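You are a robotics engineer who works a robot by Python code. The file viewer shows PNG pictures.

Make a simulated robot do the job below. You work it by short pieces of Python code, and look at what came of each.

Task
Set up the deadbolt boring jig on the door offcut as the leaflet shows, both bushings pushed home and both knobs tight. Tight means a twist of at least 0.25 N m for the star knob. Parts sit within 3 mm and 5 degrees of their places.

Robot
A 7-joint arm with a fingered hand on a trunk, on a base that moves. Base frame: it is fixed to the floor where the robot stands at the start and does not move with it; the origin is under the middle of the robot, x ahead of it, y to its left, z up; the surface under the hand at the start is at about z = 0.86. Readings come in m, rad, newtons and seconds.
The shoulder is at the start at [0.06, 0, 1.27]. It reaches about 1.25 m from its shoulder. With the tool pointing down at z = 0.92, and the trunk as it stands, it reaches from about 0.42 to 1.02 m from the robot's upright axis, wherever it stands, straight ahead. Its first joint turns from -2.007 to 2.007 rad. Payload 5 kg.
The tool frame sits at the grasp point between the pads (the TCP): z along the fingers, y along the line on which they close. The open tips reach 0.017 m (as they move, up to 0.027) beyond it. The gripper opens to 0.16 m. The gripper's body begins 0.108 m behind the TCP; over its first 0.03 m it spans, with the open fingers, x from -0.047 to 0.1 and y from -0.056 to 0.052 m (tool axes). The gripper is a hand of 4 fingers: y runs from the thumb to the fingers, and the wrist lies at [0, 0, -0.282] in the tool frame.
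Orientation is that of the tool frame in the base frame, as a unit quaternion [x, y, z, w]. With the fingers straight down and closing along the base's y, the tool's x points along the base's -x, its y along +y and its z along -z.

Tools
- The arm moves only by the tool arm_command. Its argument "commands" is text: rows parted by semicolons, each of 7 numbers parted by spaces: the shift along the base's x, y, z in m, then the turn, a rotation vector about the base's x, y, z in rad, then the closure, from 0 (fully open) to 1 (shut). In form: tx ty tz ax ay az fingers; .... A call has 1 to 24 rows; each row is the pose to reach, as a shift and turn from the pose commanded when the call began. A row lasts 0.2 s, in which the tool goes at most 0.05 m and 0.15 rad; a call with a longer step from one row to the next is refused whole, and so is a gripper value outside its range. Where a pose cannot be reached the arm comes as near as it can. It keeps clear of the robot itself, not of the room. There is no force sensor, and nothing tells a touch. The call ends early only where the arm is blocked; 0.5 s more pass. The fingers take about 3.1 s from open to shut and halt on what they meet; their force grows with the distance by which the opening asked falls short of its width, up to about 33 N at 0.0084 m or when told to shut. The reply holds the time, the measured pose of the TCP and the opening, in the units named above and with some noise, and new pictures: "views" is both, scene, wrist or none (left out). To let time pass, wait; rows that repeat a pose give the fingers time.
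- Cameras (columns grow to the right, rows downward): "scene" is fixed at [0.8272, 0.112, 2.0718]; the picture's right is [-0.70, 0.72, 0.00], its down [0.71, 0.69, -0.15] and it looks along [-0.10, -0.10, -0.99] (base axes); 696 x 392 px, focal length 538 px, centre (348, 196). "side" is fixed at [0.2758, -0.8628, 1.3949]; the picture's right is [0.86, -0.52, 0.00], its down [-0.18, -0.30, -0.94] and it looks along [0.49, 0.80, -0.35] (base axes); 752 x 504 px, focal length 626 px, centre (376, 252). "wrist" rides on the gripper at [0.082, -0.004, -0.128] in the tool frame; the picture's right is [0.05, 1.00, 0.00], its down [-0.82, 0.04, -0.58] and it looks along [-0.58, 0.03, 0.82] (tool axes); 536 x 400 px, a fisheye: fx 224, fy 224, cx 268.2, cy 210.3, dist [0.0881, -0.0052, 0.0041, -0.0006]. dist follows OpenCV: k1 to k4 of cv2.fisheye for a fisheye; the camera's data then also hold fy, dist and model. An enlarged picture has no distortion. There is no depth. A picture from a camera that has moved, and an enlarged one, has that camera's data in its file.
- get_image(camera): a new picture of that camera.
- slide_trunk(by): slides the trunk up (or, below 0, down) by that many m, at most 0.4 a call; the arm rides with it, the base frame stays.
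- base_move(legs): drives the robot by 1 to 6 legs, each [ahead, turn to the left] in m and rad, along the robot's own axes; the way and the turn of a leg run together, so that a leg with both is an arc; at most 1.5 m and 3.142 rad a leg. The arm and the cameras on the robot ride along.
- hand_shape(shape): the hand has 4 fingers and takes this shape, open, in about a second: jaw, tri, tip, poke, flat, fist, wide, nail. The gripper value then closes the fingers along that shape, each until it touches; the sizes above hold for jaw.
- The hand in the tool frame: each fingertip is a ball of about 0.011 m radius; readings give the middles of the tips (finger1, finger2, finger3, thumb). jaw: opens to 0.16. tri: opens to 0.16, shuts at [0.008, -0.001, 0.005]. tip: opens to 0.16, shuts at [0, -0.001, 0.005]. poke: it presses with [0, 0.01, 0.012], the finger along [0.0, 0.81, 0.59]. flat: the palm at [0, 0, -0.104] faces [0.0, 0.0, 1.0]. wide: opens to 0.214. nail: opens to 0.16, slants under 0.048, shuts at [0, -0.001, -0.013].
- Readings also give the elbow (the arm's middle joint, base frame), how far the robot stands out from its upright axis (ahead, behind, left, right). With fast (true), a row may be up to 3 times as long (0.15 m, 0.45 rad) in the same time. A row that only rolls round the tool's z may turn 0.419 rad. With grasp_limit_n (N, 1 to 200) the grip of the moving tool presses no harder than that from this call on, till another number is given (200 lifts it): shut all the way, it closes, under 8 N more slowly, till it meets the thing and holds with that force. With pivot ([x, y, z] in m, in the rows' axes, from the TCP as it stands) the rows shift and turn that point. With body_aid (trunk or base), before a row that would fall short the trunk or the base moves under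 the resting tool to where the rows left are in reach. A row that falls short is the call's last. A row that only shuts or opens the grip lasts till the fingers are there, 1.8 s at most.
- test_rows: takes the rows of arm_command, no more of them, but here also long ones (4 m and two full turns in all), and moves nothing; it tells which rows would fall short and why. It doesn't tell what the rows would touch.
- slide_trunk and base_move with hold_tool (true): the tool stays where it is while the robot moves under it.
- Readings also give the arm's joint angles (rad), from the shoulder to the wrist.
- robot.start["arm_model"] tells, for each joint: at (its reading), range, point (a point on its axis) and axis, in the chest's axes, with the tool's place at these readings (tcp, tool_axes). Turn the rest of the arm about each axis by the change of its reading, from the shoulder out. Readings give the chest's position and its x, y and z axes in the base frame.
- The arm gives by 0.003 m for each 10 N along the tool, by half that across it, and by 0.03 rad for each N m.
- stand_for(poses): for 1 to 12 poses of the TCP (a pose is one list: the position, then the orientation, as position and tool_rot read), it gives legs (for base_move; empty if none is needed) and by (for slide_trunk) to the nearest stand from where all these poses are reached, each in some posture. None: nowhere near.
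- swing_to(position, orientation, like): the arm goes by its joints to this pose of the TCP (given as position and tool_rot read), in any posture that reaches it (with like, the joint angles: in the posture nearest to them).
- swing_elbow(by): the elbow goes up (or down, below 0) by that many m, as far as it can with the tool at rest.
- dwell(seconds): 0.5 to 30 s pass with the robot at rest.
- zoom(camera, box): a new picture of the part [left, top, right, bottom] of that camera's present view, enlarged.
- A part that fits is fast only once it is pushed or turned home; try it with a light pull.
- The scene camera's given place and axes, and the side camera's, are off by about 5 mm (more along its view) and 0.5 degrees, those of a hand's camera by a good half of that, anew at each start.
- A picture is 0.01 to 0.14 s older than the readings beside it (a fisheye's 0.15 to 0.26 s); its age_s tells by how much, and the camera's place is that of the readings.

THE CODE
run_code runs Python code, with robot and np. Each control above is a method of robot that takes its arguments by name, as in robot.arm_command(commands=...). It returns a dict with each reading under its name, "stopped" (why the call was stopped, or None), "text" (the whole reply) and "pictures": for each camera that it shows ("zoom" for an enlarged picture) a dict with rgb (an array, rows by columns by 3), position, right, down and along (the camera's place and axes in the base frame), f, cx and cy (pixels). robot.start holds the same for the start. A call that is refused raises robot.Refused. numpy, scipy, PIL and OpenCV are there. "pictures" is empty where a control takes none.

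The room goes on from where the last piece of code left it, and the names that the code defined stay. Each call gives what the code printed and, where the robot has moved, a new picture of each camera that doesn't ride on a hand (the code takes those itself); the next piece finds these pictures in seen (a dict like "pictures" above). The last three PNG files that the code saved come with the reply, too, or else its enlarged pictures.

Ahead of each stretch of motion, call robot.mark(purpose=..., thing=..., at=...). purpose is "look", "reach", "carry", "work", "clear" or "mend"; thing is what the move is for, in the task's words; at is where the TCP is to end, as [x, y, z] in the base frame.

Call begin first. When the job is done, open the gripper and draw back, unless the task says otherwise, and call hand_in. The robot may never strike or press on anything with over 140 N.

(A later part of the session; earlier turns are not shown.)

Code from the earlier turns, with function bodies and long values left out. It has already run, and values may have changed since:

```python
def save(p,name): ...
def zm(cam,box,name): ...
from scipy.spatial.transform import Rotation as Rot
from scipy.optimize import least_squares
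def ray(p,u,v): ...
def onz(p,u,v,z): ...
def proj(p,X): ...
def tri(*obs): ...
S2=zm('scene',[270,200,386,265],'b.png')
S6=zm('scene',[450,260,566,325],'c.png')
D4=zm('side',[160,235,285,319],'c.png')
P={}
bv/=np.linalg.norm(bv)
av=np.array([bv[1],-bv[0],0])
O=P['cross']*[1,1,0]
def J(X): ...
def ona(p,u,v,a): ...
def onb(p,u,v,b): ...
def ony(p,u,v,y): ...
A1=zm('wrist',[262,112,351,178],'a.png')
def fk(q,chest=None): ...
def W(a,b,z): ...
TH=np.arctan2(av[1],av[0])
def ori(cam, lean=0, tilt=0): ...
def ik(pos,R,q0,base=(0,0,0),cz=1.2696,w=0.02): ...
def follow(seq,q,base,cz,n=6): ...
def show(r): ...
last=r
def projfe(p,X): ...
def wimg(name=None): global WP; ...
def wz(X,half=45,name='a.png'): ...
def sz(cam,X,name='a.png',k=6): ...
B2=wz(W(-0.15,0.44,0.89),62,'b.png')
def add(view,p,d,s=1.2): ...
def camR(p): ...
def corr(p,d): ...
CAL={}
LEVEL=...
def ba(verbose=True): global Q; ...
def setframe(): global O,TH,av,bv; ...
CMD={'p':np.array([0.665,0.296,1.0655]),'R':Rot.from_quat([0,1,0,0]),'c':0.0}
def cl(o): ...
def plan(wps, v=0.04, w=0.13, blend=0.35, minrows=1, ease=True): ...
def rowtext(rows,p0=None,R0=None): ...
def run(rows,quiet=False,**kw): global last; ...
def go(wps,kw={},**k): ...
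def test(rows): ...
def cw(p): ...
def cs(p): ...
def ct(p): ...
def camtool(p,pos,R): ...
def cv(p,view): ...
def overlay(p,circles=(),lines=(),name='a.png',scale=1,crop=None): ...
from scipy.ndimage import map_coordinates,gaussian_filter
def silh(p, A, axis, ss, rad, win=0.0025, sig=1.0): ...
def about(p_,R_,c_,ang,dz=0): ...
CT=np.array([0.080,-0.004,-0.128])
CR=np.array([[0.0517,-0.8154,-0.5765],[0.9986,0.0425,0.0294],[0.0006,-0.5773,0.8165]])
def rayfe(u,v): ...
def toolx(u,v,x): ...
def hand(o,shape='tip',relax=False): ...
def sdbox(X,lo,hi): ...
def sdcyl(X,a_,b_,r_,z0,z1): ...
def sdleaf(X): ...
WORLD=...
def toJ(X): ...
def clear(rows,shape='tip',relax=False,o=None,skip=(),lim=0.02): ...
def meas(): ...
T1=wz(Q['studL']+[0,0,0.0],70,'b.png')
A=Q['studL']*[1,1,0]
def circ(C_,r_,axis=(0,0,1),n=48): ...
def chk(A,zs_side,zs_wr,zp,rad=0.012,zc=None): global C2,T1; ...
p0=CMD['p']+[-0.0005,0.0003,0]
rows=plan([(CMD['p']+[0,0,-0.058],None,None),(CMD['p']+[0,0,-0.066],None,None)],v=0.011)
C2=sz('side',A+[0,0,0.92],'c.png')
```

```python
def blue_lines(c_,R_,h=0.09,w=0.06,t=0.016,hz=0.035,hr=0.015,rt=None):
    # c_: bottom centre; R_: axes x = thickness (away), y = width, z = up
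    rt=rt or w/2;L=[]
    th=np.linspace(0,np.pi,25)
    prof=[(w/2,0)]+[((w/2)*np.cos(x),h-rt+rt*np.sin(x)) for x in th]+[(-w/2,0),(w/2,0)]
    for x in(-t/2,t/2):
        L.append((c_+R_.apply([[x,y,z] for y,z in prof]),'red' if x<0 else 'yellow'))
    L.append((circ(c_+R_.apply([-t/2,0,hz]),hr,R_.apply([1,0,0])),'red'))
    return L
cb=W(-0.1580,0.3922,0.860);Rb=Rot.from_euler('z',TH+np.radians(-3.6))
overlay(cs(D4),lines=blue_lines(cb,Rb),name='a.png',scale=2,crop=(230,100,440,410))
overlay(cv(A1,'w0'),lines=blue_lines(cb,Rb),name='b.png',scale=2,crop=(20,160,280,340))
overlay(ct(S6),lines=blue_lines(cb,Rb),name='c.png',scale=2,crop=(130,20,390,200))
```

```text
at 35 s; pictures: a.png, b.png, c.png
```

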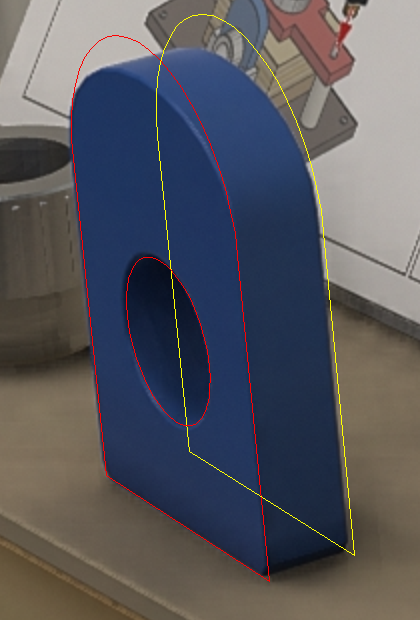

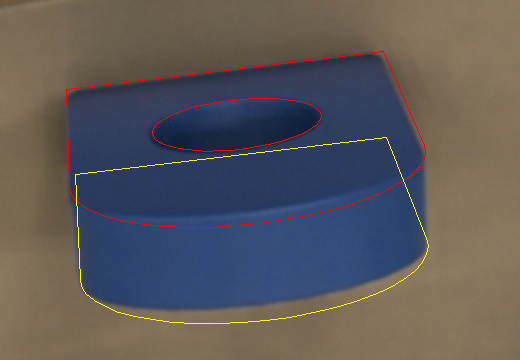

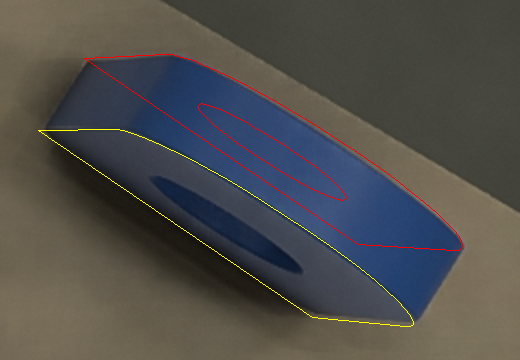

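```python
del WORLD['spFar']
WORLD['spR']=lambda X:sdcyl(X,0,-0.1,0.012,0.872,0.9245);WORLD['spL']=lambda X:sdcyl(X,0,0.1,0.012,0.872,0.9245)
WORLD['blue']=lambda X:sdbox(X,[-0.168,0.362,0.86],[-0.149,0.423,0.943])
cb=W(-0.1585,0.3924,0.860)
RB=ori(270-3.6,0,-2.3)
gB=cb+[0,0,0.071]-RB.apply([0,-0.0025,0.005])
p0=CMD['p'].copy();c36=cl(0.036)
rel=[(p0,CMD['R'],c36)]+[(a_,b_,c36) for a_,b_,c_ in plan([(p0+[0,0,0.055]-av*0.004,None,None)],v=0.025)]
clear(rel,o=0.036,relax=True)
sv=dict(CMD);CMD.update(p=rel[-1][0],R=rel[-1][1],c=c36)
rows=plan([(W(-0.11,0.12,0.995),ori(256,6,-2.3),None),(gB+[0,0,0.06]-bv*0.04,RB,None),(gB+[0,0,0.035],RB,None)],v=0.04)
clear(rows);clear([(gB,RB,c36)]);CMD.update(sv)
RS=ori(270,0,-2.3);gS=W(-0.0685,0,0.872+0.071)-RS.apply([0,-0.0025,0.005])
clear([(gS,RS,cl(0.012))],relax=True)
test(rel[1:]+rows[::2]+[rows[-1],(gB,RB,c36),(gB+[0,0,0.06],RB,c36),((gB+gS)/2+[0,0,0.06],RS,c36),(gS+[0,0,0.06],RS,c36),(gS,RS,c36)])
```

```text
leaflet 12 (f3tip,row 0); wood 5 (thumbtip,row 0); studL 10 (thumbtip,row 4); spL 4 (thumbtip,row 2)
studL 13 (thumbtip,row 1); blue 17 (thumbtip,row 11)
blue 6 (thumbtip,row 0)
wood 6 (thumbtip,row 0)
every row is in reach
fingertips at the last pose, as now bent (base frame): [[0.707, -0.076, 0.948], [0.774, -0.029, 0.943], [0.688, -0.018, 0.949], [0.813, -0.019, 0.944]]
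at 35 s; pictures: scene, side
```

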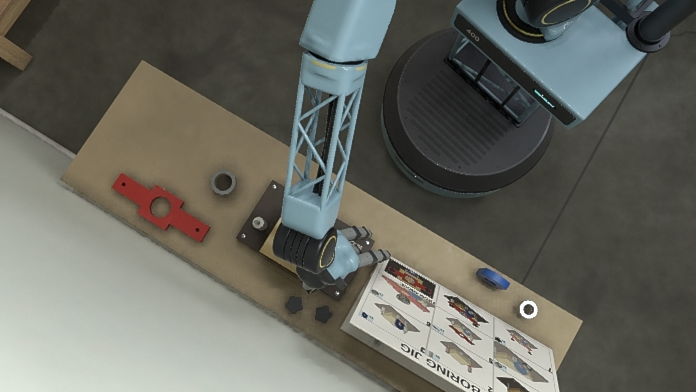

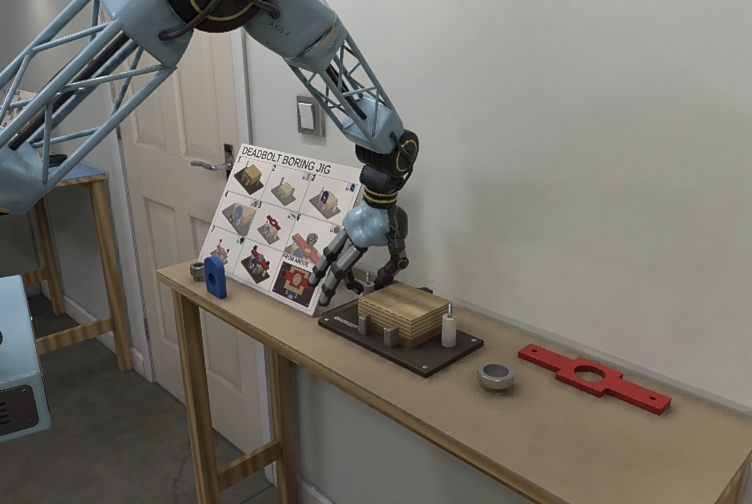

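```python
robot.mark(purpose='clear',thing='spacer on the left stud',at=list(rel[-1][0]))
r=run(rel)
robot.mark(purpose='reach',thing='blue edge plate',at=list(gB))
r=run(rows+[rows[-1]]);print(r['fingertips'])
wimg('a.png')
T1=wz(cb+[0,0,0.07],70,'b.png')
C2=sz('side',cb+[0,0,0.065],'c.png',4.5)
overlay(cw(T1),lines=blue_lines(cb,Rb,h=0.083,t=0.015,rt=0.022),name='b.png')
overlay(cs(C2),lines=blue_lines(cb,Rb,h=0.083,t=0.015,rt=0.022),name='c.png')
```

```text
t 37.9 rows 5 cmdJ [-0.006   0.0994  0.9769] err mm [-0.2 -0.7  1.7] mrad [ 2.6 -0.1  4.2] open 0.037 q [0.546, 0.702, 0.817, 1.738, -0.34, 0.874, -2.615] stopped None
t 40.7 rows 12 cmdJ [-0.1608  0.3925  0.9711] err mm [ 1.3  3.2 -2.2] mrad [ 0.5 -0.4 -4.5] open 0.037 q [0.037, 0.548, 0.841, 2.0, -0.511, 0.859, -2.22] stopped None
[[0.0294, 0.1253, -0.0154], [-0.0002, 0.0285, 0.0059], [-0.0302, 0.1245, -0.0144], [0.0002, -0.0315, 0.0043]]
at 41 s; pictures: scene, side, a.png, b.png, c.png
```

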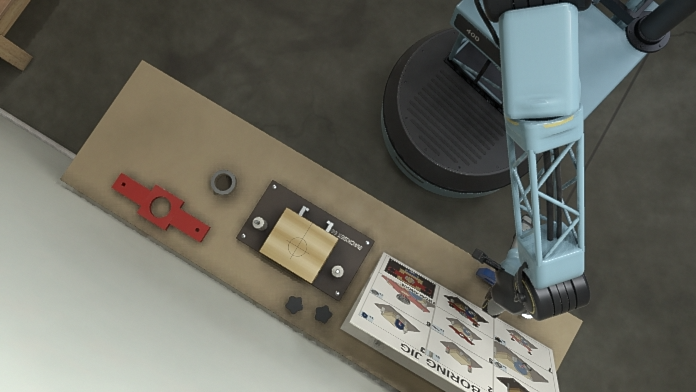

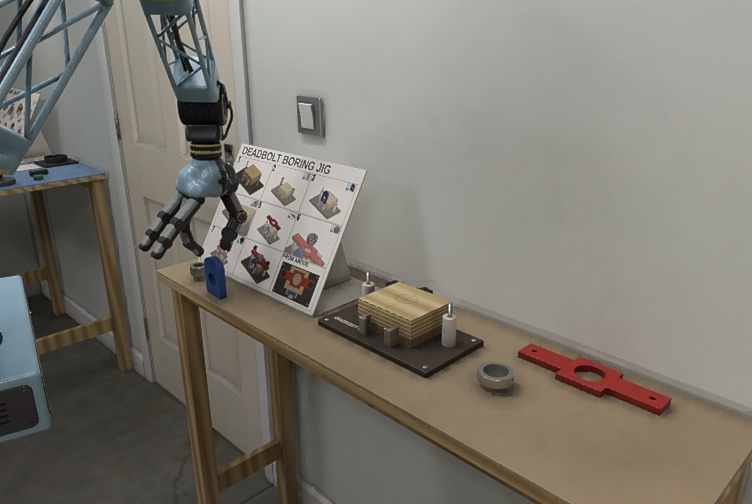

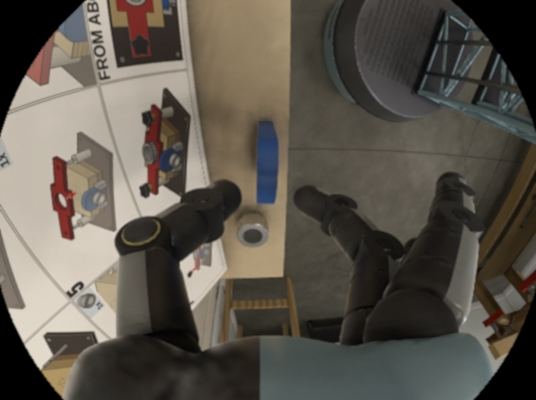

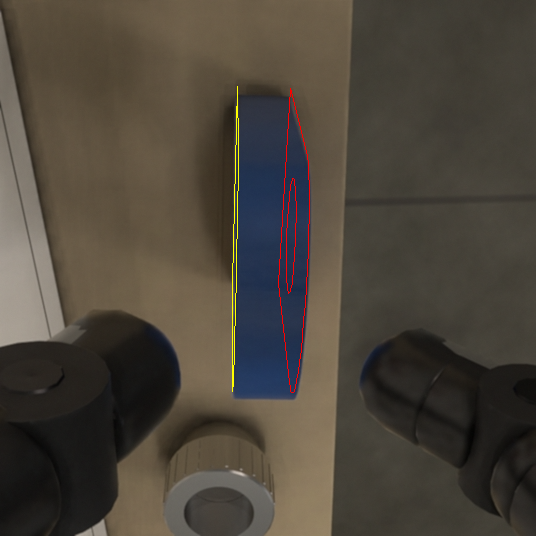

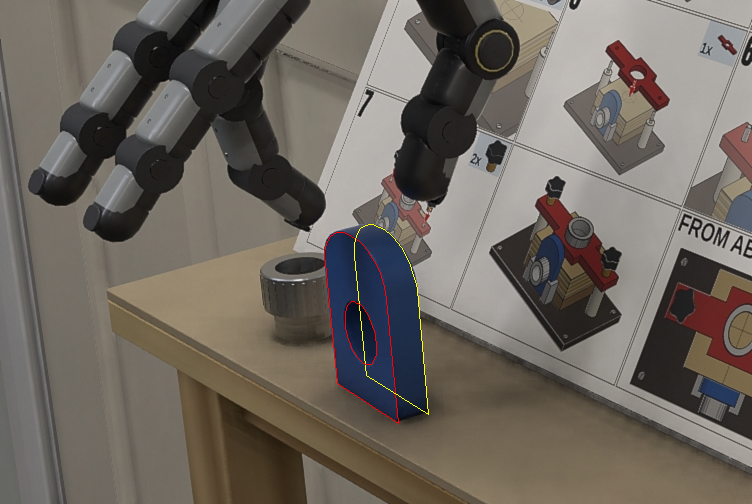

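```python
g=gB.copy()
rows=plan([(g,None,cl(0.03))],v=0.012)
rows.append((g,CMD['R'],1.0))
r=run(rows,grasp_limit_n=14);print(r['fingertips'])
wimg()
T1=wz(cb+[0,0,0.06],70,'b.png')
C2=sz('side',cb+[0,0,0.05],'c.png',6)
overlay(cw(T1),lines=blue_lines(cb,Rb,h=0.083,t=0.015,rt=0.022),name='b.png')
overlay(cs(C2),lines=blue_lines(cb,Rb,h=0.083,t=0.015,rt=0.022),name='c.png')
print(camtool(WP,CMD['p'],CMD['R']))
```

```text
t 43.2 rows 5 cmdJ [-0.1608  0.3925  0.9361] err mm [ 0.5  0.8 -1.4] mrad [ 2.2 -1.6  1.1] open 0.0141 q [0.009, 0.592, 0.799, 2.019, -0.559, 0.803, -2.187] stopped None
[[0.0293, 0.1197, -0.0113], [0.0005, 0.0142, 0.0056], [-0.0302, 0.1216, -0.0121], [0.0001, -0.0194, 0.003]]
(array([ 0.0821, -0.0078, -0.1256]), array([[ 0.051 , -0.8162, -0.5755],
       [ 0.9988,  0.0414,  0.0295],
       [-0.0003, -0.5763,  0.8172]]))
at 43 s; pictures: scene, side, b.png, c.png
```

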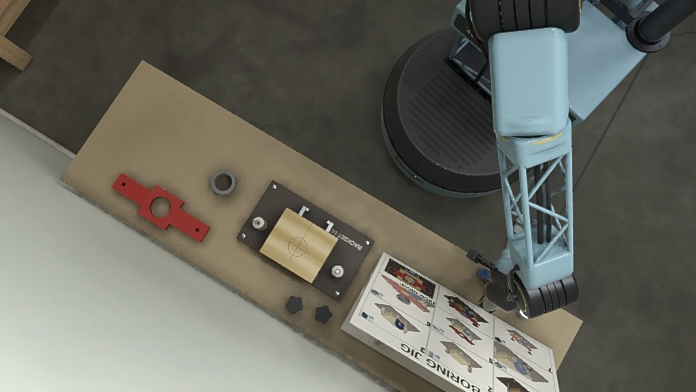

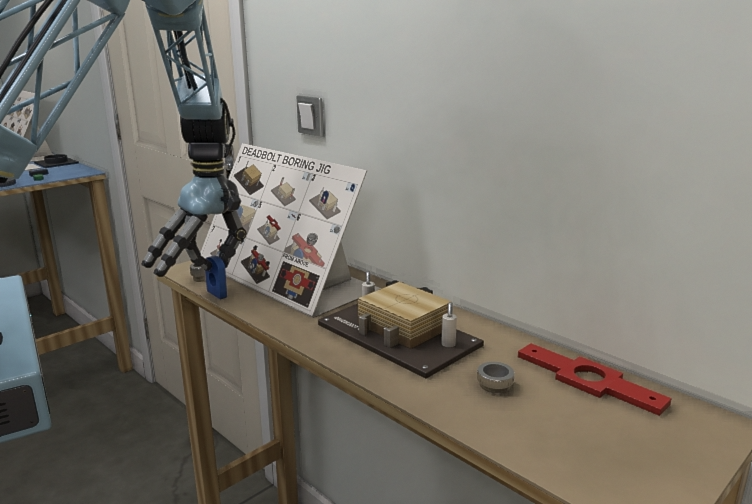

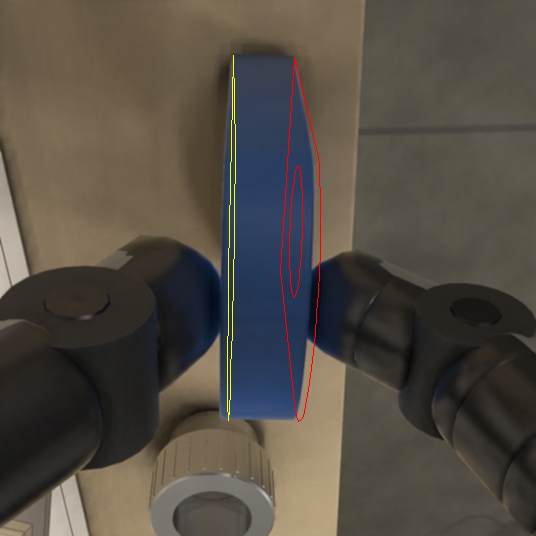

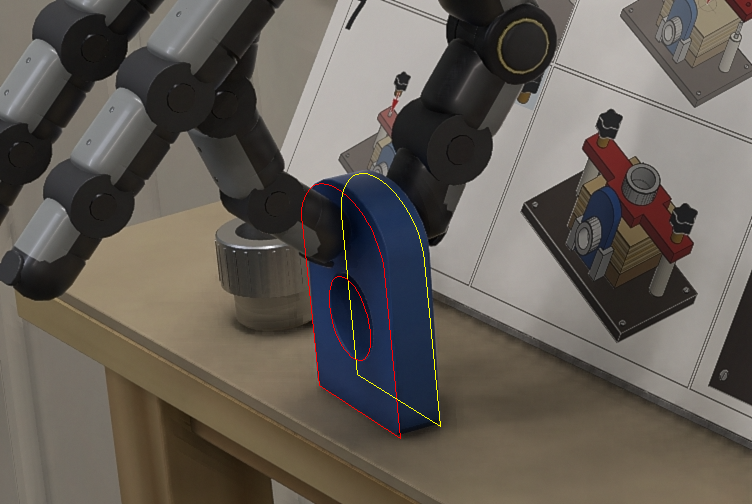

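```python
del WORLD['blue']
heldB=CMD['R'].inv().apply(cb-CMD['p']);print(heldB)
RS=ori(270,0,-2.3)
tgt=W(-0.0715,0,0.913)-RS.apply(heldB)
p0=CMD['p'].copy()
rows=plan([(p0+[0,0,0.025],None,None),(p0+[0,0,0.07]-bv*0.06,None,None),(tgt+[0,0,0.015]-av*0.02+bv*0.05,RS,None),(tgt,RS,None)],v=0.04)
clear(rows,relax=True,o=0.014)
print([np.round(J(a_+b_.apply(heldB)),3) for a_,b_,c_ in rows])
robot.mark(purpose='carry',thing='blue edge plate into the guides',at=list(W(-0.0685,0,0.872)-RS.apply(heldB)))
r=run(rows+[rows[-1]]);print(r['fingertips'])
wimg('a.png')
T1=wz(W(-0.07,0,0.94),75,'b.png')
C2=sz('side',W(-0.07,0,0.935),'c.png',5)
```

```text
[ 0.     -0.0053  0.0759]

[array([-0.159,  0.392,  0.88 ]), array([-0.158,  0.366,  0.905]), array([-0.158,  0.336,  0.924]), array([-0.151,  0.301,  0.93 ]), array([-0.143,  0.265,  0.93 ]), array([-0.134,  0.229,  0.929]), array([-0.125,  0.193,  0.929]), array([-0.117,  0.157,  0.929]), array([-0.108,  0.12 ,  0.928]), array([-0.1  ,  0.084,  0.928]), array([-0.09 ,  0.049,  0.926]), array([-0.077,  0.015,  0.917]), array([-0.072,  0.   ,  0.913])]
t 46.3 rows 14 cmdJ [-0.0738  0.      0.9891] err mm [ 0.9 -2.9 -3.9] mrad [4.4 3.1 5.1] open 0.0135 q [0.703, 0.668, 0.913, 1.815, -0.616, 1.019, -2.908] stopped None
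[[0.0305, 0.0937, 0.0038], [0.0005, 0.0142, 0.0056], [-0.0298, 0.0939, 0.0056], [0.0, -0.019, 0.0029]]
at 46 s; pictures: scene, side, a.png, b.png, c.png
```

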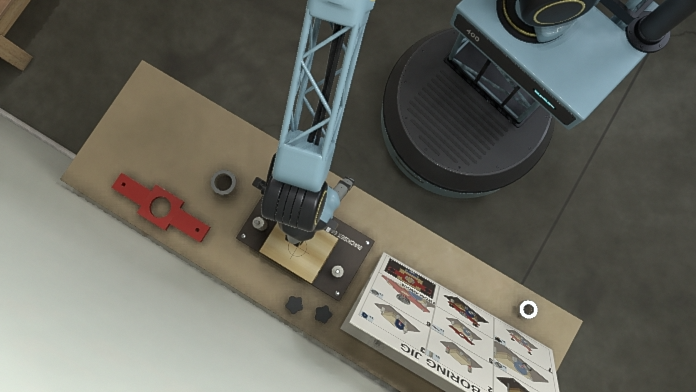

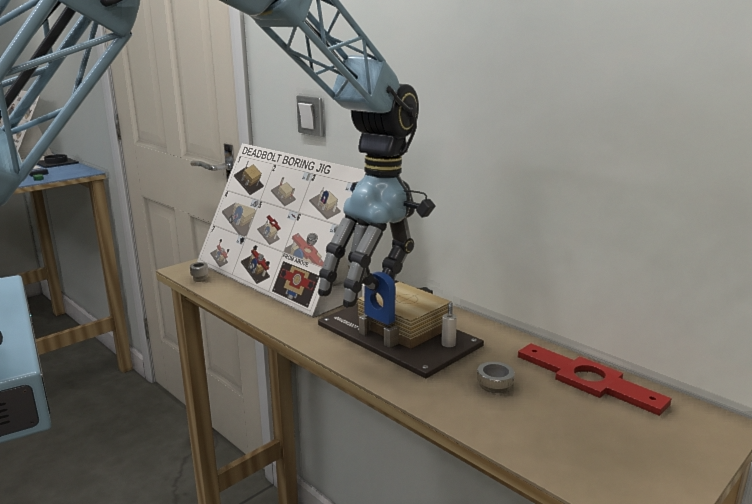

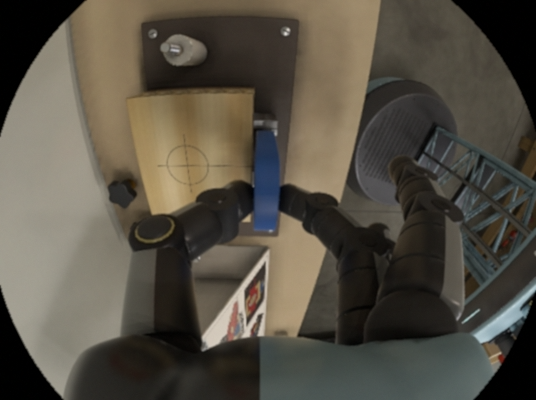

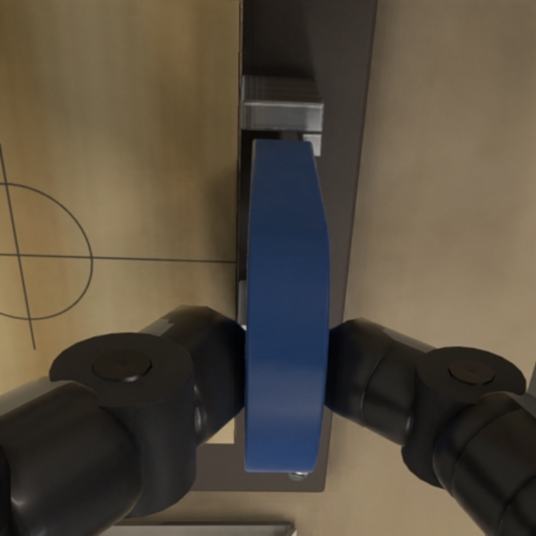

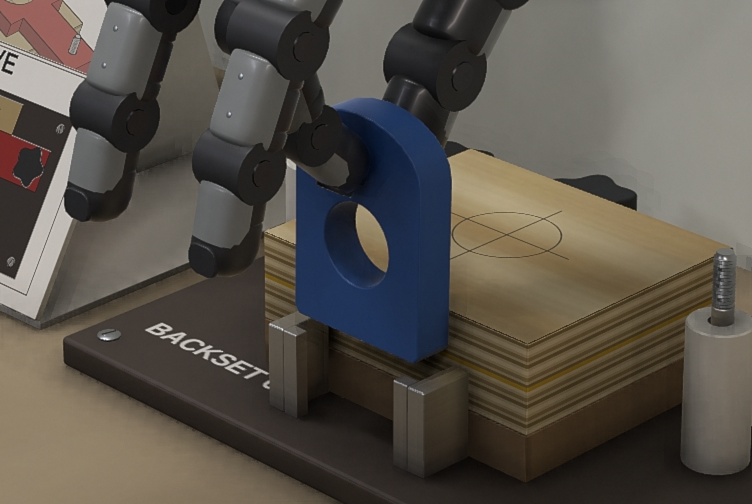

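```python
T2=wz(W(-0.03,-0.08,0.92),95,'a.png')
def show2(p,names,name='a.png'):
    overlay(p,[(Q[k],0.0008,'red') for k in names],name=name,scale=2)
    print({k:np.round(proj(p,Q[k])[0]*2,0) for k in names})
show2(cw(T2),['cross','wood_fr','line_front','screw_fr','screw_br','studR'])
```

```text
{'cross': array([527., 985.]), 'wood_fr': array([774., 702.]), 'line_front': array([769., 992.]), 'screw_fr': array([906., 381.]), 'screw_br': array([293., 331.]), 'studR': array([372., 433.])}
at 46 s; pictures: a.png
```

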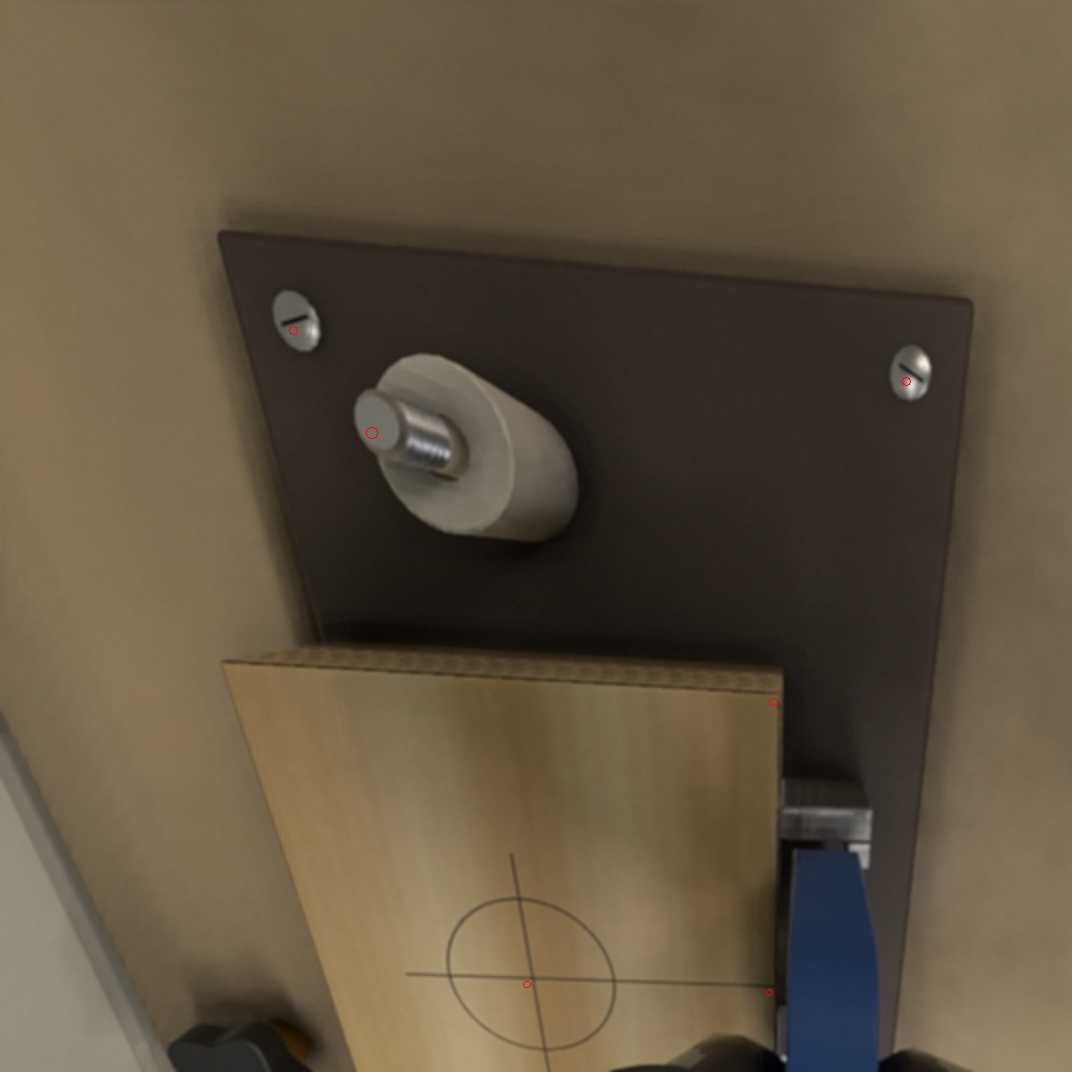

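```python
P.update(Q);P['wood_br']=W(0.05,-0.065,0.9245);LEVEL[0].append('wood_br')
add('w5',T2,{k:(u/2,v/2) for k,(u,v) in {'cross':(533,978),'wood_fr':(779,693),'line_front':(775,985.5),'screw_fr':(911,372.5),'screw_br':(295.5,320.5),'studR':(376,421),'wood_br':(222,661)}.items()},0.8)
add('w5',T1,{'cross':(18,255.5),'line_front':(236,262),'wood_fl':(234,443)},0.8)
add('side',C2,{'cross':(507,234.5),'wood_fr':(527,343.5),'screw_fl':(109,334.5)},0.8)
s=ba();setframe();print(O,np.degrees(TH))
from scipy.spatial import ConvexHull
def blue_pts(h=0.083,w=0.06,t=0.0155,rt=0.022):
    th=np.linspace(0,np.pi,25);prof=[(w/2-0.001,0),(w/2,0.0015)]+[((w/2)*np.cos(x),h-rt+rt*np.sin(x)) for x in th]+[(-w/2,0.0015),(-w/2+0.001,0)]
    return np.array([[x,y,z] for x in(-t/2,t/2) for y,z in prof])
def fit_hull(views,ptsf,c0,R0,score,win=12,iters=4,free=None,prior=None,par0=()):
    x=np.r_[np.zeros(6),par0]
    def pose(x): return c0+x[:3],Rot.from_rotvec(x[3:6])*R0
    for it in range(iters):
        M=[]
        for p in views:
            sc=gaussian_filter(score(p['rgb'].astype(float)),0.8);c_,R_=pose(x);L=ptsf(*x[6:]);uv=proj(p,c_+R_.apply(L));hv=ConvexHull(uv).vertices;ctr=uv.mean(0)
            for i,j in zip(hv,np.roll(hv,-1)):
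                e=uv[j]-uv[i];ln=np.linalg.norm(e);n=np.array([e[1],-e[0]])/ln
                if n@(uv[i]-ctr)<0:n=-n
                for s_ in (np.arange(max(1,int(ln/6)))+0.5)/max(1,int(ln/6)):
                    t=np.arange(-win,win+.01,0.25);q=uv[i]+e*s_+np.outer(t,n)
                    if q.min()<1 or q[:,0].max()>sc.shape[1]-1 or q[:,1].max()>sc.shape[0]-1: continue
                    v=map_coordinates(sc,[q[:,1]-.5,q[:,0]-.5],order=1);g_=-np.gradient(v)*4;k=np.argmax(g_)
                    if g_[k]>4 and 0<k<len(t)-1: M.append((p,i,j,s_,n,q[k]))
        def f(x):
            c_,R_=pose(x);L=ptsf(*x[6:]);X=c_+R_.apply(L);U={id(p):proj(p,X) for p in views}
            r=[(U[id(p)][i]*(1-s_)+U[id(p)][j]*s_-q)@n for p,i,j,s_,n,q in M]
            return np.r_[r,x[:6]/(prior if prior is not None else [.02]*3+[.1]*3),(x[6:]-par0)/0.002]
        s=least_squares(f,x,x_scale=0.001,loss='cauchy',f_scale=0.7);x=s.x;win=max(4,win*0.6)
    print('fit n',len(M),'med res',np.median(np.abs(s.fun[:len(M)])),'par',x[6:])
    return pose(x)
bl=lambda im: im[...,2]-im[...,0]
c0=CMD['p']+CMD['R'].apply(heldB);R0=Rot.from_euler('z',TH)
cB,RBp=fit_hull([cv(T1,'w5'),cs(C2)],blue_pts,c0,R0,bl,par0=(0.083,0.06,0.0155,0.022))
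print(J(cB),np.degrees((R0.inv()*RBp).as_rotvec()))
overlay(cv(T1,'w5'),lines=blue_lines(cB,RBp,h=0.083,t=0.0155,rt=0.022),name='b.png',scale=2,crop=(200,60,380,500))
overlay(cs(C2),lines=blue_lines(cB,RBp,h=0.083,t=0.0155,rt=0.022),name='c.png',scale=2,crop=(250,80,500,480))
print('guides',[J(onz(ct(S2),u,v,0.9045)) for u,v in [(212,62),(226,71),(187,97),(341,139),(355,147),(333,186)]])
print('guide R by wrist',[J(onz(cv(T1,'w5'),u,v,0.9045)) for u,v in [(243,130),(302,133),(243,102),(323,104)]],J(Q['wood_fl']),J(Q['wood_fr']),Q['gR_out'][2])
```

```text
mount [ 0.028  -0.013  -3.0418] [4.7813 0.1463 0.8613]
scene [-0.0165 -2.4348  0.8826] [-1.0377 -3.5953 -2.6684]
side [4.0972 0.2256 3.0871] [ 5.7375 -0.8465  3.6594]
w0 [ 0.5602  0.2821 -1.0954] [-0.8008  0.405  -0.5795]
w1 [-1.2371 -0.0273  1.0418] [ 0.943   2.1843 -1.1393]
w3 [ 0.5341 -0.5259  0.4569] [ 1.4668  0.7564 -1.0396]
w4 [ 0.2821 -0.2341 -0.4406] [ 0.2969 -3.2377  2.6109]
w5 [-0.3399  0.5029 -0.0977] [-1.1618 -0.5278  0.6341]
rms 0.4900846018947695 [('w1', 'wood_fl', array([-2.2, -0.7]))]
[ 0.8615 -0.009   0.    ] 13.375630187646788
fit n 210 med res 0.27857633251447866 par [0.0835 0.0592 0.0156 0.018 ]
[-0.071  -0.0014  0.9126] [0.5091 0.3617 0.2842]
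guides [array([-0.0767, -0.0301,  0.9045]), array([-0.0765, -0.0241,  0.9045]), array([-0.0611, -0.0312,  0.9045]), array([-0.0769,  0.0247,  0.9045]), array([-0.077 ,  0.0305,  0.9045]), array([-0.0608,  0.0311,  0.9045])]
guide R by wrist [array([-0.0606, -0.0302,  0.9045]), array([-0.0771, -0.0301,  0.9045]), array([-0.0605, -0.0376,  0.9045]), array([-0.0824, -0.038 ,  0.9045])] [-0.0593  0.065   0.9248] [-0.0597 -0.0645  0.9256] 0.905878758231385
at 46 s; pictures: b.png, c.png
```

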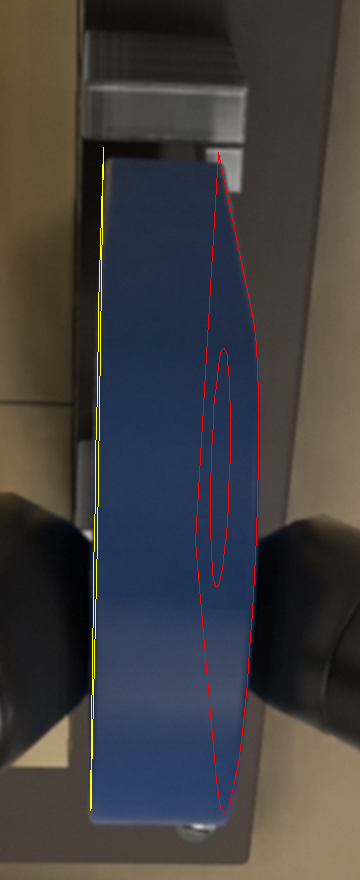

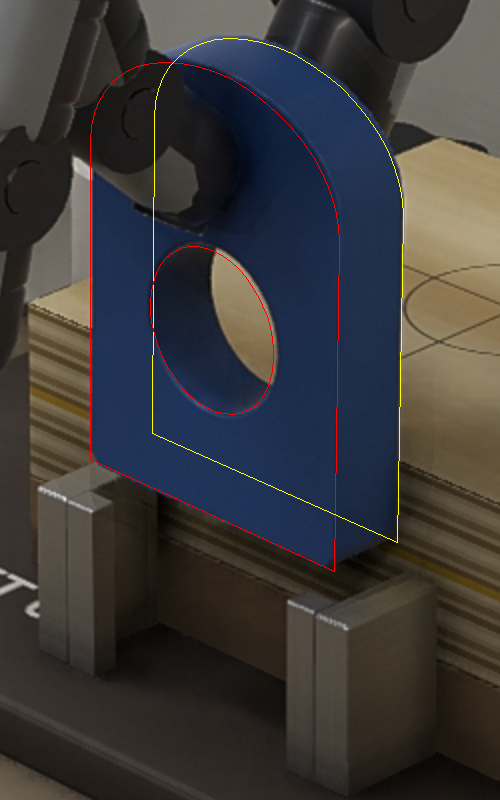

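```python
def place(c_now,R_now,c_want,R_want):
    dR=R_want*R_now.inv();return c_want+dR.apply(CMD['p']-c_now),dR*CMD['R']
R0=Rot.from_euler('z',TH)
p1,R1=place(cB,RBp,W(-0.0682,0.0001,0.910),R0)
r=run([(p1+[0,0,-z],R1,1.0) for z in (0,0.002,0.005,0.008,0.012)])
wimg()
T1=wz(W(-0.07,0,0.93),75,'b.png')
C2=sz('side',W(-0.07,0,0.925),'c.png',6)
cB2,RB2=fit_hull([cs(C2)],blue_pts,W(-0.0682,0,0.898),R0,bl,par0=(0.0835,0.0595,0.0156,0.018),prior=[.001,.001,.005,.01,.01,.01]);print(J(cB2),np.degrees((R0.inv()*RB2).as_rotvec()))
```

```text
t 47.7 rows 5 cmdJ [-0.0716  0.0032  0.9744] err mm [-1.1  0.1  0.1] mrad [-0.1 -0.1  0.3] open 0.0135 q [0.682, 0.674, 0.894, 1.831, -0.639, 0.99, -2.876] stopped None
fit n 105 med res 0.24929057162233223 par [0.0837 0.0595 0.0153 0.0198]
[-0.0692  0.0005  0.9011] [-1.2574 -0.5768 -0.0098]
at 48 s; pictures: scene, side, b.png, c.png
```

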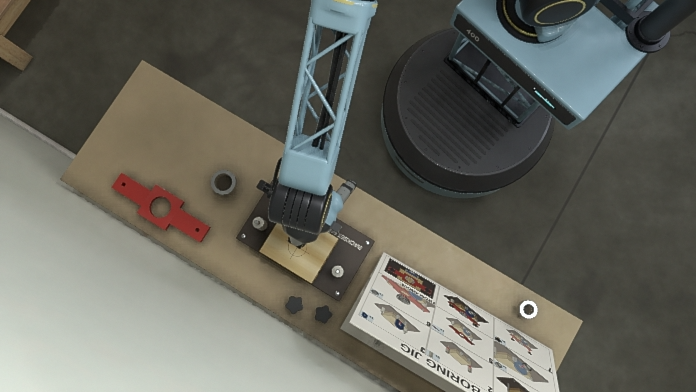

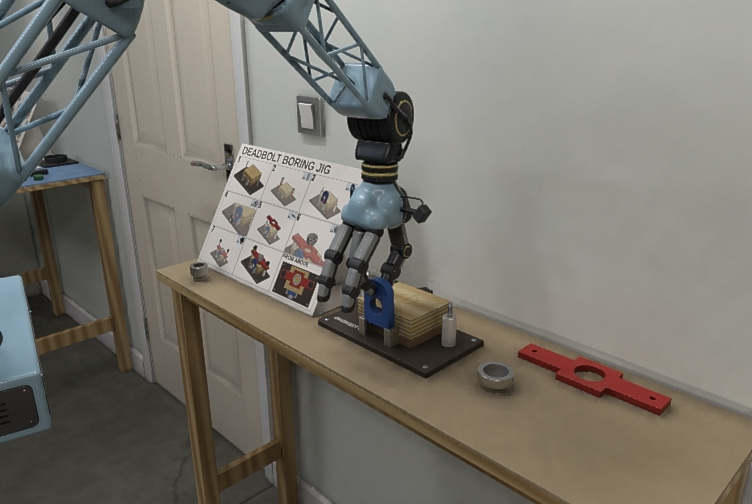

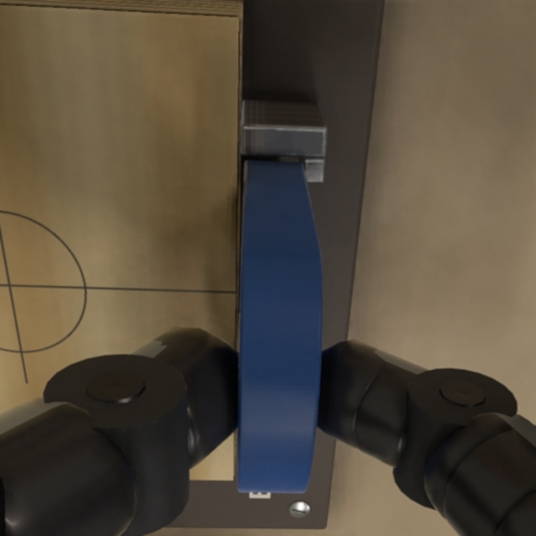

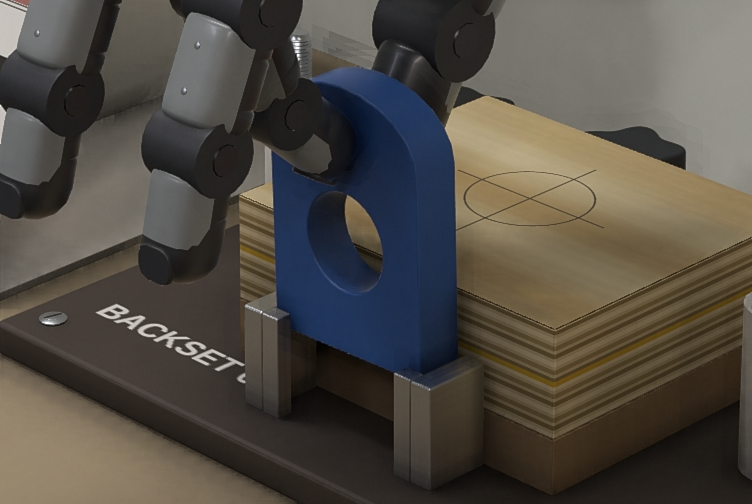

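```python
p1,R1=place(cB2,Rot.from_rotvec(av*np.radians(-0.5))*R0,cB2,R0)
r=run([(p1+[0,0,-z],R1,1.0) for z in (0.004,0.010,0.016,0.022,0.026,0.028)])
wimg()
T1=wz(W(-0.07,0,0.91),75,'b.png')
C2=sz('side',W(-0.07,0,0.91),'c.png',6)
overlay(cs(C2),lines=blue_lines(W(-0.0682,0,0.8725),R0,h=0.0835,t=0.0155,rt=0.02),name='c.png')
```

```text
t 49.3 rows 6 cmdJ [-0.0716  0.0025  0.9465] err mm [ 0.6 -0.9  0.3] mrad [ 4.3 -2.   0.1] open 0.0135 q [0.67, 0.709, 0.869, 1.841, -0.663, 0.948, -2.862] stopped None
at 49 s; pictures: scene, side, b.png, c.png
```

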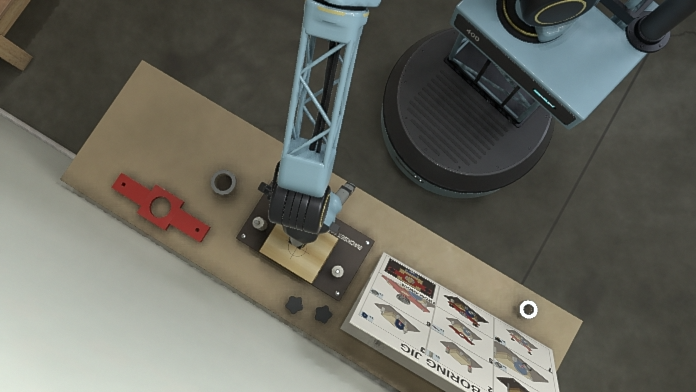

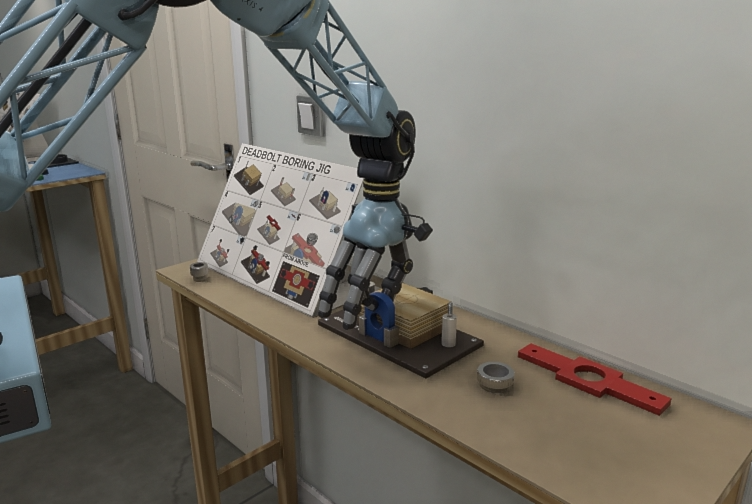

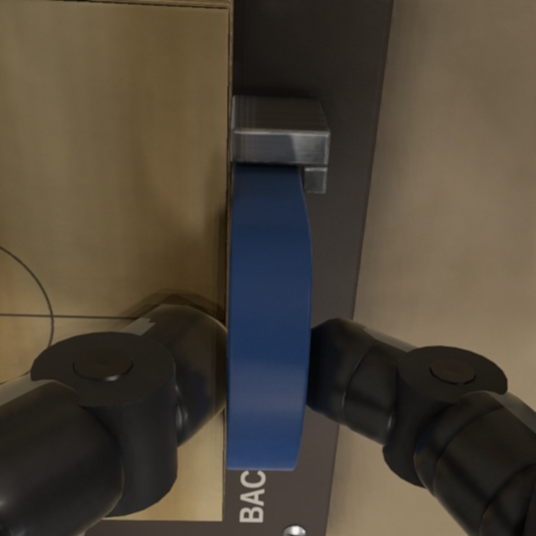

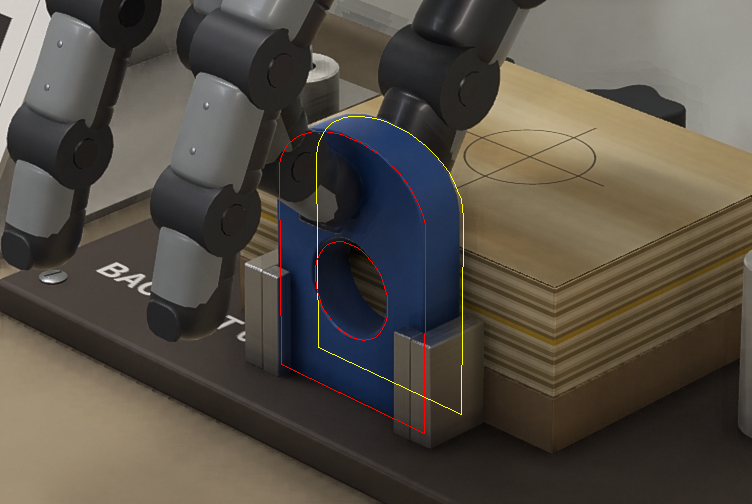

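```python
def bush_lines(top,ax,rh,lh,rs,ls,rb):
    ax=np.array(ax,float)  # ax points from the head's end toward the shank's end
    return [(circ(top,rh,ax),'red'),(circ(top,rb,ax),'red'),(circ(top+ax*lh,rh,ax),'yellow'),(circ(top+ax*(lh+ls),rs,ax),'cyan')]
sb=Q['smallB'].copy();print(sb,J(sb))
SB=sz('side',sb-[0,0,0.015],'a.png')
overlay(cs(SB),lines=bush_lines(sb,[0,0,-1],0.0195,0.02,0.0148,0.015,0.012),name='a.png',scale=3,crop=(290,170,470,340))
WORLD['blue']=lambda X:sdbox(X,[-0.076,-0.03,0.872],[-0.060,0.03,0.956])
WORLD['smallB']=lambda X:sdcyl(X,*J(sb)[:2],0.0195,0.86,0.895)
def Rsb(phi,rho): return ori(phi,45)*Rot.from_euler('z',np.radians(rho))*Rot.from_euler('x',np.radians(-1.4))
RP=Rsb(212,0);PC=np.array([0,-0.002,0.005])
side=Rot.from_euler('z',TH+np.radians(212)).apply([1,0,0])
gP=sb+[0,0,-0.0065]+side*0.004-RP.apply(PC)
clear([(gP,RP,cl(0.056))]);clear([(gP,RP,cl(0.036))],relax=True)
RI=Rsb(180,180);gI=W(-0.096+0.0065-0.003,0,0.9077+0.004)-RI.apply(PC)
clear([(gI,RI,cl(0.039))],relax=True)
p0=CMD['p']-[0,0,0.0012];c30=cl(0.03)
rel=[(p0,CMD['R'],1.0),(p0,CMD['R'],c30)]+[(a_,b_,c30) for a_,b_,c_ in plan([(p0+[0,0,0.04],None,None)],v=0.02)]
sv=dict(CMD);CMD.update(p=rel[-1][0],R=rel[-1][1],c=c30)
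rows=plan([(W(-0.13,0.12,1.0),ori(255,12,-2),cl(0.04)),(gP+[0,0,0.06]-bv*0.04,Rsb(214,0),cl(0.056)),(gP+[0,0,0.03],RP,cl(0.056))],v=0.04)
clear(rows);CMD.update(sv)
tr=[(gP*(1-s_)+(gI-av*0.03)*s_+np.array([0,0,0.07])*min(1,np.sin(np.pi*s_)*2)-av*0.03*np.sin(np.pi*s_),Rsb(212-32*s_,180*s_),1.0) for s_ in np.linspace(0,1,13)]
test([rel[-1]]+rows[::2]+[rows[-1]]+tr+[(gI,RI,1.0)])
```

```text
[0.6107 0.435  0.8963] [-0.1413  0.49    0.8963]
table 17 (thumbtip,row 0); smallB 7 (thumbtip,row 0)
table 18 (thumbtip,row 0); smallB -3 (thumbtip,row 0)
base 17 (f3tip,row 0); guideR 1 (f2tip,row 0); guideL -0 (thumbtip,row 0); blue 4 (thumbtip,row 0)
smallB 19 (thumbtip,row 14); blue 15 (thumbtip,row 1)
would fall short: row 13, 14, 15, 16, 17, 18, 19, 20, 21, 22 (row 13: joint 4 at its end (1 is at the shoulder); short by 0.008 m and 0.052 rad; another posture of the arm reaches the last pose; with body_aid the robot looks for a place from which the rows are in reach)
fingertips at the last pose, as now bent (base frame): [[0.812, -0.119, 0.935], [0.775, -0.046, 0.911], [0.771, -0.129, 0.892], [0.766, -0.014, 0.913]]
at 49 s; pictures: scene, side, a.png
```

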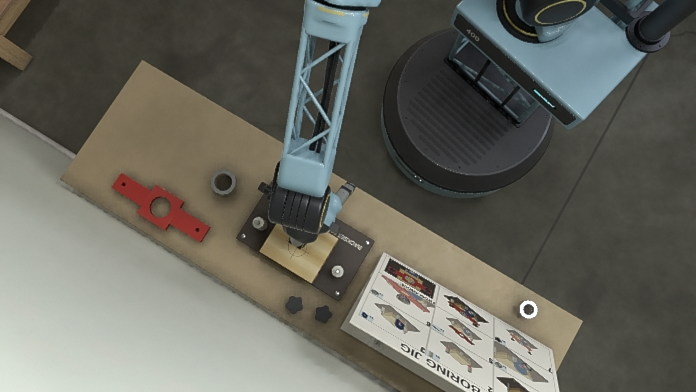

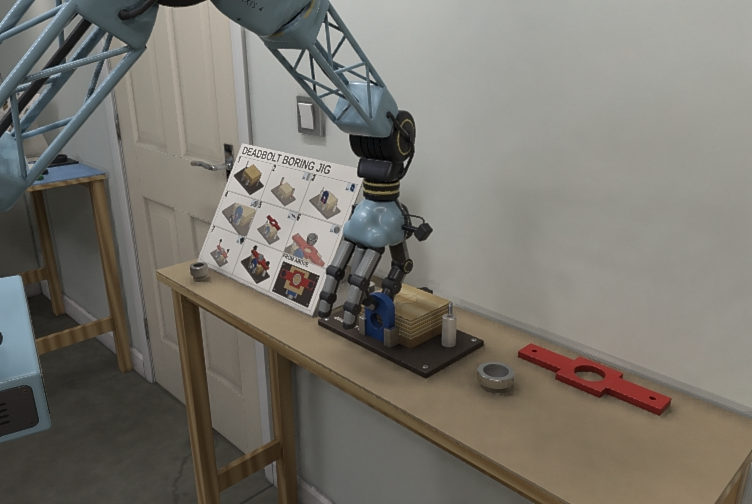

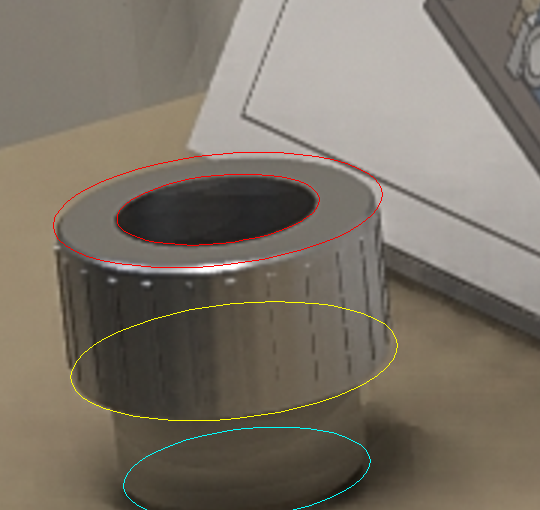

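```python
def Rsb(phi,rho,lean=45): return ori(phi,lean)*Rot.from_euler('z',np.radians(rho))*Rot.from_euler('x',np.radians(-1.4))
def transfer(gP,gH,n=30):
    out=[]
    for s_ in np.linspace(0,1,n+1)[1:]:
        u=np.clip((s_-0.04)/0.96,0,1);u=0.5*u+0.5*(3*u*u-2*u**3)
        bump=np.sin(np.pi*s_)
        out.append((gP*(1-u)+gH*u+np.array([0,0,0.10])*(1-(1-bump)**2)*(1-0.35*s_)-av*0.004*bump,Rsb(212-32*u,180*s_,45-20*bump),1.0))
    return out
gH=gI-av*0.018
tr=transfer(gP,gH)
sv=dict(CMD);CMD.update(p=gP,R=RP,c=1.0);clear(tr,relax=True,o=0.038,skip=('smallB',),lim=0.03);CMD.update(sv)
print(max((tr[i+1][1]*tr[i][1].inv()).magnitude() for i in range(len(tr)-1)),max(np.linalg.norm(tr[i+1][0]-tr[i][0]) for i in range(len(tr)-1)))
test([rel[-1]]+rows[::3]+[rows[-1],(gP,RP,1.0)]+tr[1::2]+[(gI,RI,1.0)])
```

```text
leaflet 29 (f1tip,row 20); table 18 (thumbtip,row 0); base 29 (thumbtip,row 30); guideR 18 (f2tip,row 30); guideL 16 (thumbtip,row 30); blue 18 (f3tip,row 25)
0.12713175105367014 0.02129527111928513
every row is in reach
fingertips at the last pose, as now bent (base frame): [[0.812, -0.119, 0.935], [0.775, -0.046, 0.911], [0.771, -0.129, 0.892], [0.766, -0.014, 0.913]]
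at 49 s; pictures: scene, side
```

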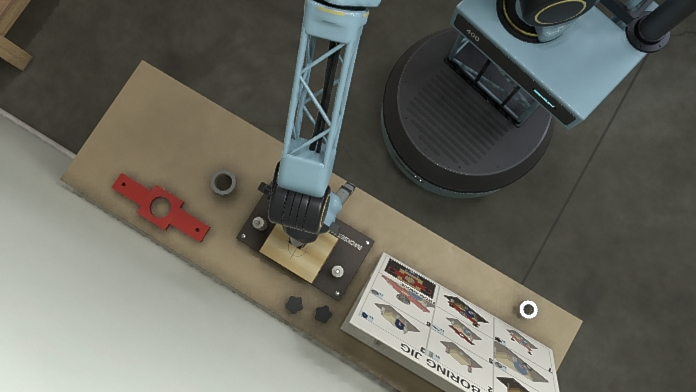

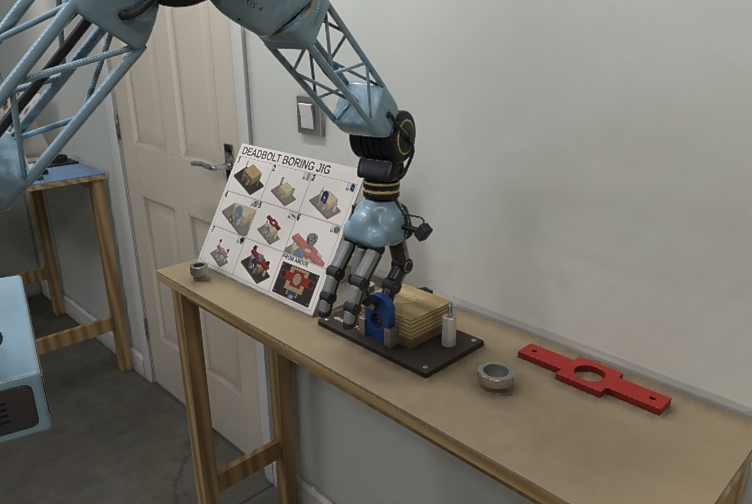

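```python
robot.mark(purpose='clear',thing='blue edge plate',at=list(rel[-1][0]))
r=run(rel)
robot.mark(purpose='reach',thing='small bushing',at=list(gP))
r=run(rows+[rows[-1]]);print(r['fingertips'])
wimg('a.png')
T1=wz(sb+[0,0,0.008],70,'b.png')
C2=sz('side',sb+[0,0,0.02],'c.png',6)
def cwc(p,pos=None,R=None):
    pos=CMD['p'] if pos is None else pos;R=CMD['R'] if R is None else R
    q=dict(p);q['position']=pos+R.apply(CT);q['right'],q['down'],q['along']=(R.as_matrix()@CR).T;return corr(q,CAL['mount'])
print(camtool(WP,CMD['p'],CMD['R'])[0])
T=CMD['p']+CMD['R'].apply(last['fingertips'])
overlay(cw(T1),[(T[3],0.0125,'lime'),(T[1],0.0105,'lime')],lines=bush_lines(sb,[0,0,-1],0.019,0.02,0.0148,0.015,0.012),name='b.png')
overlay(cs(C2),[(T[3],0.0125,'lime'),(T[1],0.0105,'lime')],lines=bush_lines(sb,[0,0,-1],0.019,0.02,0.0148,0.015,0.012),name='c.png')
```

```text
t 51.6 rows 4 cmdJ [-0.0716  0.0025  0.9853] err mm [-2.2  1.5  0.6] mrad [ 4.6 -4.8  0.1] open 0.0315 q [0.698, 0.661, 0.911, 1.827, -0.616, 1.0, -2.894] stopped None
t 55.2 rows 15 cmdJ [-0.1487  0.4876  0.9234] err mm [-1.8 -1.2 -1.5] mrad [-1.   2.5  5.6] open 0.0557 q [-0.023, 0.607, 0.815, 2.424, 0.443, -0.579, -2.295] stopped None
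[[0.0302, 0.116, -0.0072], [0.0002, 0.0377, 0.0058], [-0.0299, 0.1247, -0.0152], [-0.0002, -0.0397, 0.0039]]
[ 0.0827 -0.0059 -0.1268]
at 55 s; pictures: scene, side, a.png, b.png, c.png
```

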